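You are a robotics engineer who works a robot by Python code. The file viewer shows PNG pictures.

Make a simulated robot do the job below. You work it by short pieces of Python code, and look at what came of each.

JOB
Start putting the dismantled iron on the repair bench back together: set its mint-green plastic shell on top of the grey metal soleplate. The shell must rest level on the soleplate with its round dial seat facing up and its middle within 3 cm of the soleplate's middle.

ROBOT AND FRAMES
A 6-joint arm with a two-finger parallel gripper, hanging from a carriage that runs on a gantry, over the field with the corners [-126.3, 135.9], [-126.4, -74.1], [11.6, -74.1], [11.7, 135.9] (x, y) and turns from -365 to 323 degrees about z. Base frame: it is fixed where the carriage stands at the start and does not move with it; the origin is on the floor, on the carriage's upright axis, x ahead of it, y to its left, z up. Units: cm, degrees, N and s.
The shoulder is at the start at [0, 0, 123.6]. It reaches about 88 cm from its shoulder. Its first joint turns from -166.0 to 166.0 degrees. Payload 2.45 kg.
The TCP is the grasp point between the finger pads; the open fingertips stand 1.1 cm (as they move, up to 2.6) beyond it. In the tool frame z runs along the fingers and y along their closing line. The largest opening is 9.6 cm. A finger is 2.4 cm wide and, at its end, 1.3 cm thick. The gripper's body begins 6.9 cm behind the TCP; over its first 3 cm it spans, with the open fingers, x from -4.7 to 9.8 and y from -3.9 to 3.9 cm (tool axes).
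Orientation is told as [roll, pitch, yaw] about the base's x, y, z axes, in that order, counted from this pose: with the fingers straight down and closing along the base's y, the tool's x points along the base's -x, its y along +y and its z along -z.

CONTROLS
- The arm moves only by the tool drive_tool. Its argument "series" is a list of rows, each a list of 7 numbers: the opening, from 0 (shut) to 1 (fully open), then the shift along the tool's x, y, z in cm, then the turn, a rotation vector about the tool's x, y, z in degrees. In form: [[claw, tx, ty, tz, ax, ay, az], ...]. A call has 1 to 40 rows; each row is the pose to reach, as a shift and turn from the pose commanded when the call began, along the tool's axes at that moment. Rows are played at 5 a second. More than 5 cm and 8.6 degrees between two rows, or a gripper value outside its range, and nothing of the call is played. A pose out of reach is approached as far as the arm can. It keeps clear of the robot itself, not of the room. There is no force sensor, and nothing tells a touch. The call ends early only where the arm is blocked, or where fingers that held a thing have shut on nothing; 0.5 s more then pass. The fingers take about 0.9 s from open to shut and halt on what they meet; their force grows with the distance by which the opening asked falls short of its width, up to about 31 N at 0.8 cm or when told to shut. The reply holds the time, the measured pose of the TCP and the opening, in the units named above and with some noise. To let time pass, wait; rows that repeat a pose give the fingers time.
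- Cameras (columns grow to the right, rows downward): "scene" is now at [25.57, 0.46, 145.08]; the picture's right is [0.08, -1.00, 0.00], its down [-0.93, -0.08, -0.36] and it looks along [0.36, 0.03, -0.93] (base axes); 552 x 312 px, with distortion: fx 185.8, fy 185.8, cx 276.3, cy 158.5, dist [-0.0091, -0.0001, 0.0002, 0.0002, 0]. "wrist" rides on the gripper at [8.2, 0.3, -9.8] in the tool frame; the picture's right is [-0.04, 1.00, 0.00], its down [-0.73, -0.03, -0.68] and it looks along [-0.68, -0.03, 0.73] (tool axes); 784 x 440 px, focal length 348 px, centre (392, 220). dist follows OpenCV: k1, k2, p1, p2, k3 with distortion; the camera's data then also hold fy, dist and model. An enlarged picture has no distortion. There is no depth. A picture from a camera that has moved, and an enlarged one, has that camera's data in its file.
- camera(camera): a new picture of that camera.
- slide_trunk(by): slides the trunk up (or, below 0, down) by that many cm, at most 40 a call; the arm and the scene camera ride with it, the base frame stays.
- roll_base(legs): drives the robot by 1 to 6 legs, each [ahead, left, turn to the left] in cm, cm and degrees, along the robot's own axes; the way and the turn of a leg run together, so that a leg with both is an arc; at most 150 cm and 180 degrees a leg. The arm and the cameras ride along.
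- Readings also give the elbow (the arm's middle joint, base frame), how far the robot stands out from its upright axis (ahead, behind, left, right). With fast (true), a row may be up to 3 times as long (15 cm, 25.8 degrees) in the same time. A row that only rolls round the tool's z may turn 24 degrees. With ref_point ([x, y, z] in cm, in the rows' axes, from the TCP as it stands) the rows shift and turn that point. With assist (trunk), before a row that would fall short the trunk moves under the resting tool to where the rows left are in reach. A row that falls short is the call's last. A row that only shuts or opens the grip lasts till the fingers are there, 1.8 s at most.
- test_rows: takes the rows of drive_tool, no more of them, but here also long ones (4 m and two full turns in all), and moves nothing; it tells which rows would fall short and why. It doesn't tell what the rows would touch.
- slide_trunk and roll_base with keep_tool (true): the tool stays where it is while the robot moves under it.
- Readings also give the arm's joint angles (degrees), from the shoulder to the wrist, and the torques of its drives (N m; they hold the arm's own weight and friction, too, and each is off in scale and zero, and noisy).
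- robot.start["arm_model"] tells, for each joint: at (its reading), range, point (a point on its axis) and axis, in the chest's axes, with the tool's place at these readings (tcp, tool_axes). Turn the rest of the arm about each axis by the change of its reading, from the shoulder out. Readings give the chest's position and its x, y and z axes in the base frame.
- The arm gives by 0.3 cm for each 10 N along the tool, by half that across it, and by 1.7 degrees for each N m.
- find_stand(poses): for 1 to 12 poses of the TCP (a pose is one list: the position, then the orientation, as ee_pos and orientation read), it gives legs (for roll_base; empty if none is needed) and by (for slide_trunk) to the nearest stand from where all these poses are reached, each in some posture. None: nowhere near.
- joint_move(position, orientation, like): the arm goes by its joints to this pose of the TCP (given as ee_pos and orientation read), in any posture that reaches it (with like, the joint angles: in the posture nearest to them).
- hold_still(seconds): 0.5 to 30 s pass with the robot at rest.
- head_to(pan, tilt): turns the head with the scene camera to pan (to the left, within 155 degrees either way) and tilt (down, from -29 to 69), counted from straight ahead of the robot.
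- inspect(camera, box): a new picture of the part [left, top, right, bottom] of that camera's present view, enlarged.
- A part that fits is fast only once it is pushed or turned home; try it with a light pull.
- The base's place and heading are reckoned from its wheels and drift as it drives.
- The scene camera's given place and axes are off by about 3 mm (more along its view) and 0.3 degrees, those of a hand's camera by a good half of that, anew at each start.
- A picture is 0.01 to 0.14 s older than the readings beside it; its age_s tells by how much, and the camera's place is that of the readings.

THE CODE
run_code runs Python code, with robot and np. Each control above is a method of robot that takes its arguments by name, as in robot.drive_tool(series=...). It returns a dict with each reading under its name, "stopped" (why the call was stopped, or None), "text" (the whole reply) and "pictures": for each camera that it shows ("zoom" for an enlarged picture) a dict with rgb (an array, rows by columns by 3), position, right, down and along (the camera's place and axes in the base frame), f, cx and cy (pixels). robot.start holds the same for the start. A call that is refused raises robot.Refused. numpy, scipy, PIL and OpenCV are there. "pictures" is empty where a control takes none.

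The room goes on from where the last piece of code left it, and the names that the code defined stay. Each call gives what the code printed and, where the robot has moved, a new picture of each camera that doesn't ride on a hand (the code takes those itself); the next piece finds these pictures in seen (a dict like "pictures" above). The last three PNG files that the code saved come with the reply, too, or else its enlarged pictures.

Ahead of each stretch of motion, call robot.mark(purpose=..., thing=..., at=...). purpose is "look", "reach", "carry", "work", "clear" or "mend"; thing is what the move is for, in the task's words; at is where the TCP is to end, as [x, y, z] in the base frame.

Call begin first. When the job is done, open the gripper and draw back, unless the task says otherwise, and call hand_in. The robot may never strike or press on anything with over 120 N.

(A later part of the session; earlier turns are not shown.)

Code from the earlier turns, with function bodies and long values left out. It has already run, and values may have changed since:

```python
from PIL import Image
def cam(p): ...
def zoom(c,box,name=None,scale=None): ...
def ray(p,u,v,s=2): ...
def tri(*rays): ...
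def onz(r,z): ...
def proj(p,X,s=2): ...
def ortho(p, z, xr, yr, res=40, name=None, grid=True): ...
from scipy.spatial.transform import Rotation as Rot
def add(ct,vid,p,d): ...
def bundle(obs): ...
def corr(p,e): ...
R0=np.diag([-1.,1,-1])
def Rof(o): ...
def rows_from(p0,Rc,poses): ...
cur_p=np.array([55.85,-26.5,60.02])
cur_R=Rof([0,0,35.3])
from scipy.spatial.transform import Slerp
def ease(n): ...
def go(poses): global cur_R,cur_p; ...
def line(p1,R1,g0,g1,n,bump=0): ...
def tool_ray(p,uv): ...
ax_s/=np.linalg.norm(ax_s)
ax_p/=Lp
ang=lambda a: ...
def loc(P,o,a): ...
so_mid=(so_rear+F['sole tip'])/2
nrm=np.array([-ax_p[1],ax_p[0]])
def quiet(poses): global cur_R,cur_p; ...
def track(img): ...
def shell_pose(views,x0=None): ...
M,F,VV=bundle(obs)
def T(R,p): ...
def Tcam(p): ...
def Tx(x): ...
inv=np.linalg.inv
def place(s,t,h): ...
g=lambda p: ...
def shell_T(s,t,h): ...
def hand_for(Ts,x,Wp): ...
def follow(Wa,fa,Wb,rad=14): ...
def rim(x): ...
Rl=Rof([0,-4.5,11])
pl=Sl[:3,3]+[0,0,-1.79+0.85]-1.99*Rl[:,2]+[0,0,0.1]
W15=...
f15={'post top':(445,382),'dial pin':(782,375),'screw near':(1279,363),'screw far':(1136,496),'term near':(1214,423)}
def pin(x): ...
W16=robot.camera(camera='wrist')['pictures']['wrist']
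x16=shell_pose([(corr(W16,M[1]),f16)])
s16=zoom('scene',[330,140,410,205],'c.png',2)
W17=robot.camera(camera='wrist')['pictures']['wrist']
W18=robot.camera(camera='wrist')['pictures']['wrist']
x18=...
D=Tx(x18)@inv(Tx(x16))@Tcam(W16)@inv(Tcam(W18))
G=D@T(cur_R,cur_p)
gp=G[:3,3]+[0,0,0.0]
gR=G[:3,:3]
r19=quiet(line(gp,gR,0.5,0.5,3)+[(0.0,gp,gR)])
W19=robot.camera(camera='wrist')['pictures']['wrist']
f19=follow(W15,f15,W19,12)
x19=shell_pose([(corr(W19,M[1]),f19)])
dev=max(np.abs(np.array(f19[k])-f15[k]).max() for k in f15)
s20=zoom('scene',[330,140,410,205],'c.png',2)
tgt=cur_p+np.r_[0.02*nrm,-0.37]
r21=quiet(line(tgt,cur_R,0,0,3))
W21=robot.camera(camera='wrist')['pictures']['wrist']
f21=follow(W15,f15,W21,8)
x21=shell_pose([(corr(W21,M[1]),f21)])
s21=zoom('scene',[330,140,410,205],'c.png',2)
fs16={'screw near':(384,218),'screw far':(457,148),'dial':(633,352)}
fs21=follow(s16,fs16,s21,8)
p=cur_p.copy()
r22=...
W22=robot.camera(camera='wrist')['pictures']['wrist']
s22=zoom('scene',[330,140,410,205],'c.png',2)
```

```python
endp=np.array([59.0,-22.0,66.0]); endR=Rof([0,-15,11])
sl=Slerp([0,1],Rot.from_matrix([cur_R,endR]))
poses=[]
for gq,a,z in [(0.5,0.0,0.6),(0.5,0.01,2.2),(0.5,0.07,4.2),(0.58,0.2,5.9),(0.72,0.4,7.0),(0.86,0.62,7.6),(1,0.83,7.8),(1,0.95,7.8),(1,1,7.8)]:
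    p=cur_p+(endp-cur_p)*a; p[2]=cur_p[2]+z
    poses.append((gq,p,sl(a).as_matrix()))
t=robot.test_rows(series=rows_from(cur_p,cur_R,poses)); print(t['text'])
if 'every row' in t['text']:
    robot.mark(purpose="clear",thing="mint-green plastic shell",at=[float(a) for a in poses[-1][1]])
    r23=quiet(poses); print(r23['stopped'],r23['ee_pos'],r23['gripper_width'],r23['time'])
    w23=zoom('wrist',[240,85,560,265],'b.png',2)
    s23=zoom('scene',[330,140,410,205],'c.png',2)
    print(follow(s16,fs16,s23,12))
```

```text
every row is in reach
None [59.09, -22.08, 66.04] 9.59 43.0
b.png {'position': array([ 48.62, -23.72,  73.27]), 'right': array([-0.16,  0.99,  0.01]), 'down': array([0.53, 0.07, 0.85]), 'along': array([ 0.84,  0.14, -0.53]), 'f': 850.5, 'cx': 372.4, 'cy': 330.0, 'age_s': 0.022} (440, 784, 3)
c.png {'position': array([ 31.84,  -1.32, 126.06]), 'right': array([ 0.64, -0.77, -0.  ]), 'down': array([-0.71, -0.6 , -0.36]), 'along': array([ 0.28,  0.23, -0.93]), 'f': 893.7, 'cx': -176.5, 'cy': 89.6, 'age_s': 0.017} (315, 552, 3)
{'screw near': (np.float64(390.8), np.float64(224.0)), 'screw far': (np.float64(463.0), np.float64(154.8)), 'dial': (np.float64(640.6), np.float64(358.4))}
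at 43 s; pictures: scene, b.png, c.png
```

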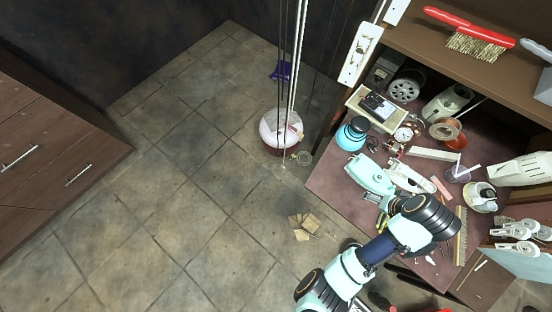

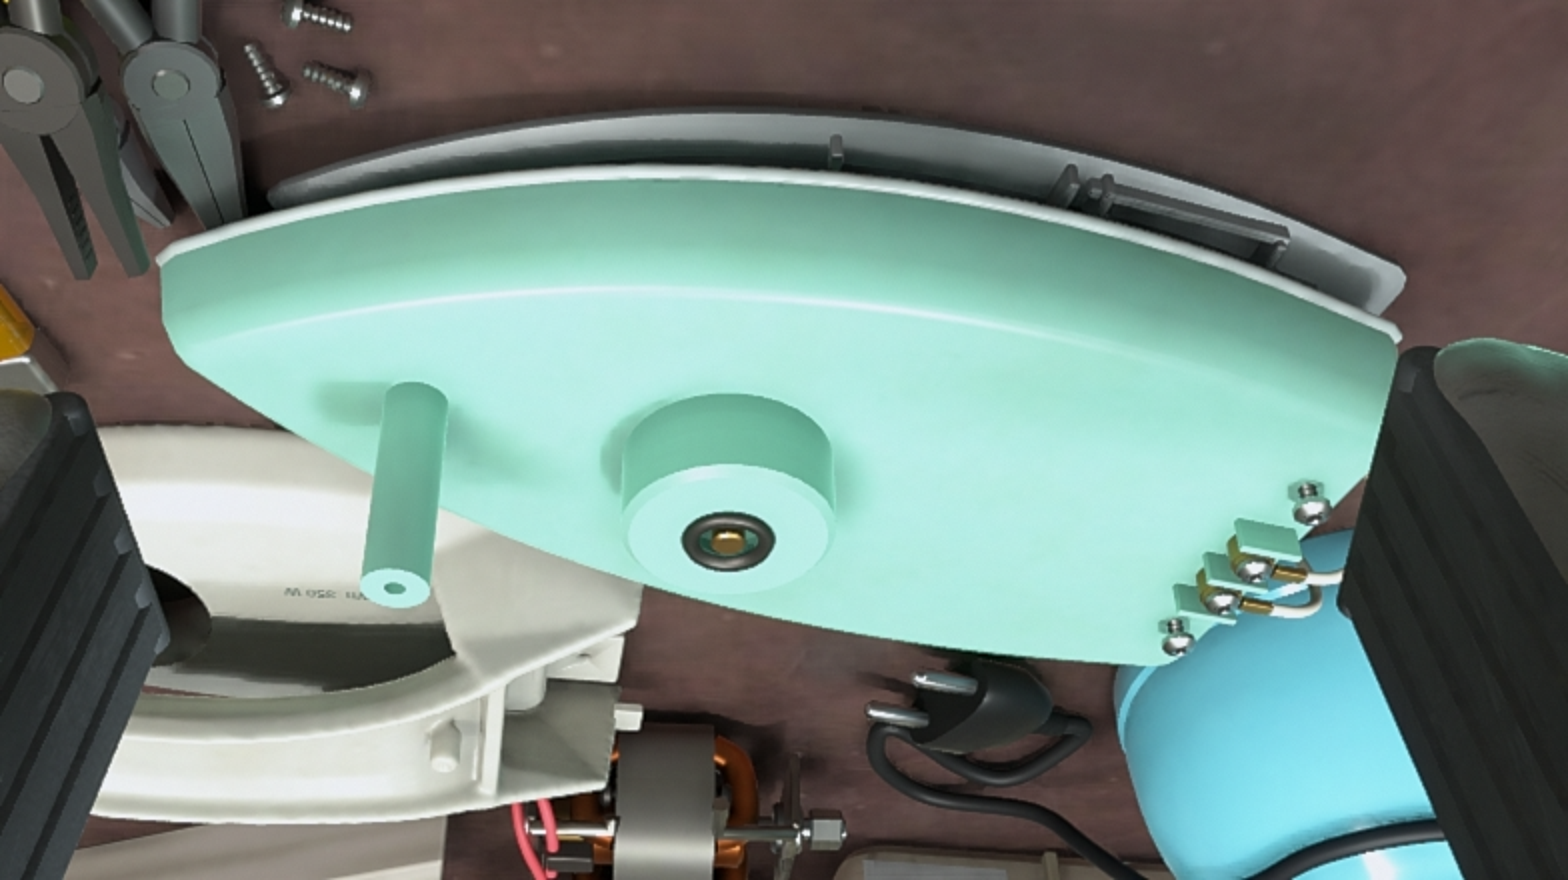

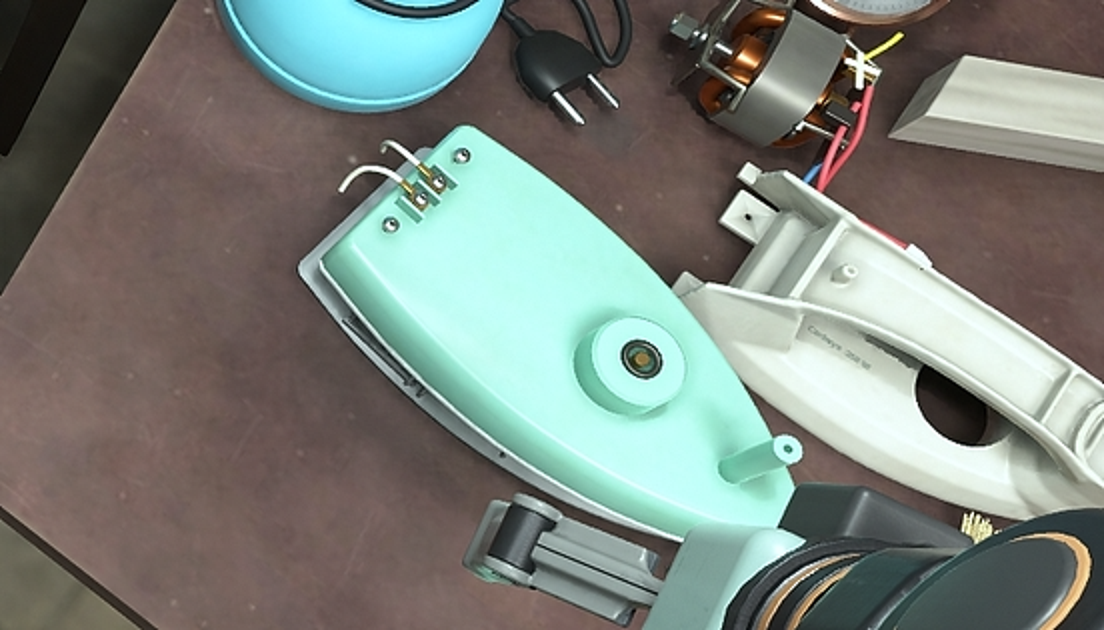

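```python
fw={'post top':(395,588),'dial pin':(728,544),'screw near':(1313,514),'screw far':(1179,647),'term near':(1255,572)}
x23=shell_pose([(corr(w23,M[1]),fw),(corr(s23,M[0]),{'screw near':(391,224),'screw far':(463,155),'term near':(421,200),'dial pin':(642,358),'post top':(788,449)})]); print(pin(x23))
mid=(Tx(x23)@np.r_[-0.6*ax_s,-3,1])[:3]; print('middle offset',loc(mid,so_mid,ax_p))
robot.hold_still(seconds=4)
w24=zoom('wrist',[240,85,560,265],'b.png',1)
print({k:np.array(v)-fw[k] for k,v in follow(w23,fw,w24,10).items()})
```

```text
dial [ 72.54 -20.01  55.65] in sole [[1.56 0.43]] rise 1.51 rot [ 0.1   0.23 -3.56] tilt 0.3 lean to tip/far [0.07 0.24] rms 1.27
[-2.85 -0.05  1.77]
middle offset [[0.95 0.41]]
b.png {'position': array([ 48.75, -23.7 ,  73.46]), 'right': array([-0.16,  0.99,  0.01]), 'down': array([0.53, 0.07, 0.85]), 'along': array([ 0.84,  0.14, -0.53]), 'f': 850.5, 'cx': 372.4, 'cy': 330.0, 'age_s': 0.046} (440, 784, 3)
{'post top': array([ 0.8, -1.2]), 'dial pin': array([ 0.8, -1.2]), 'screw near': array([ 1.6, -1.2]), 'screw far': array([ 1.2, -0.8]), 'term near': array([ 1.2, -0.8])}
at 47 s; pictures: scene, b.png
```

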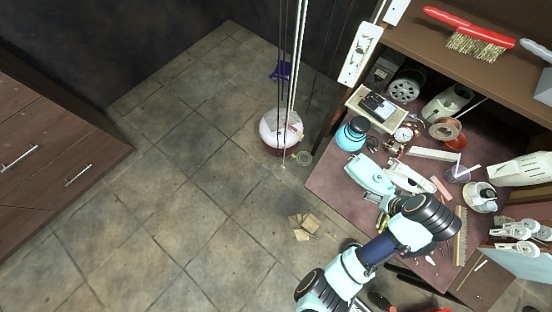

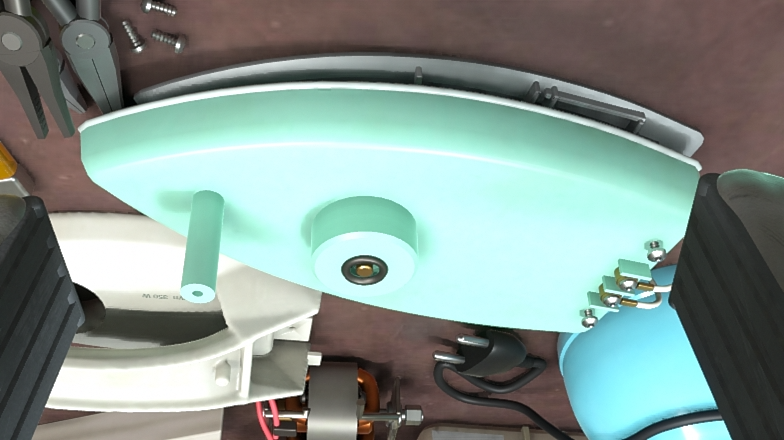

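Request:
hand_in()

```text
Handed in.
```

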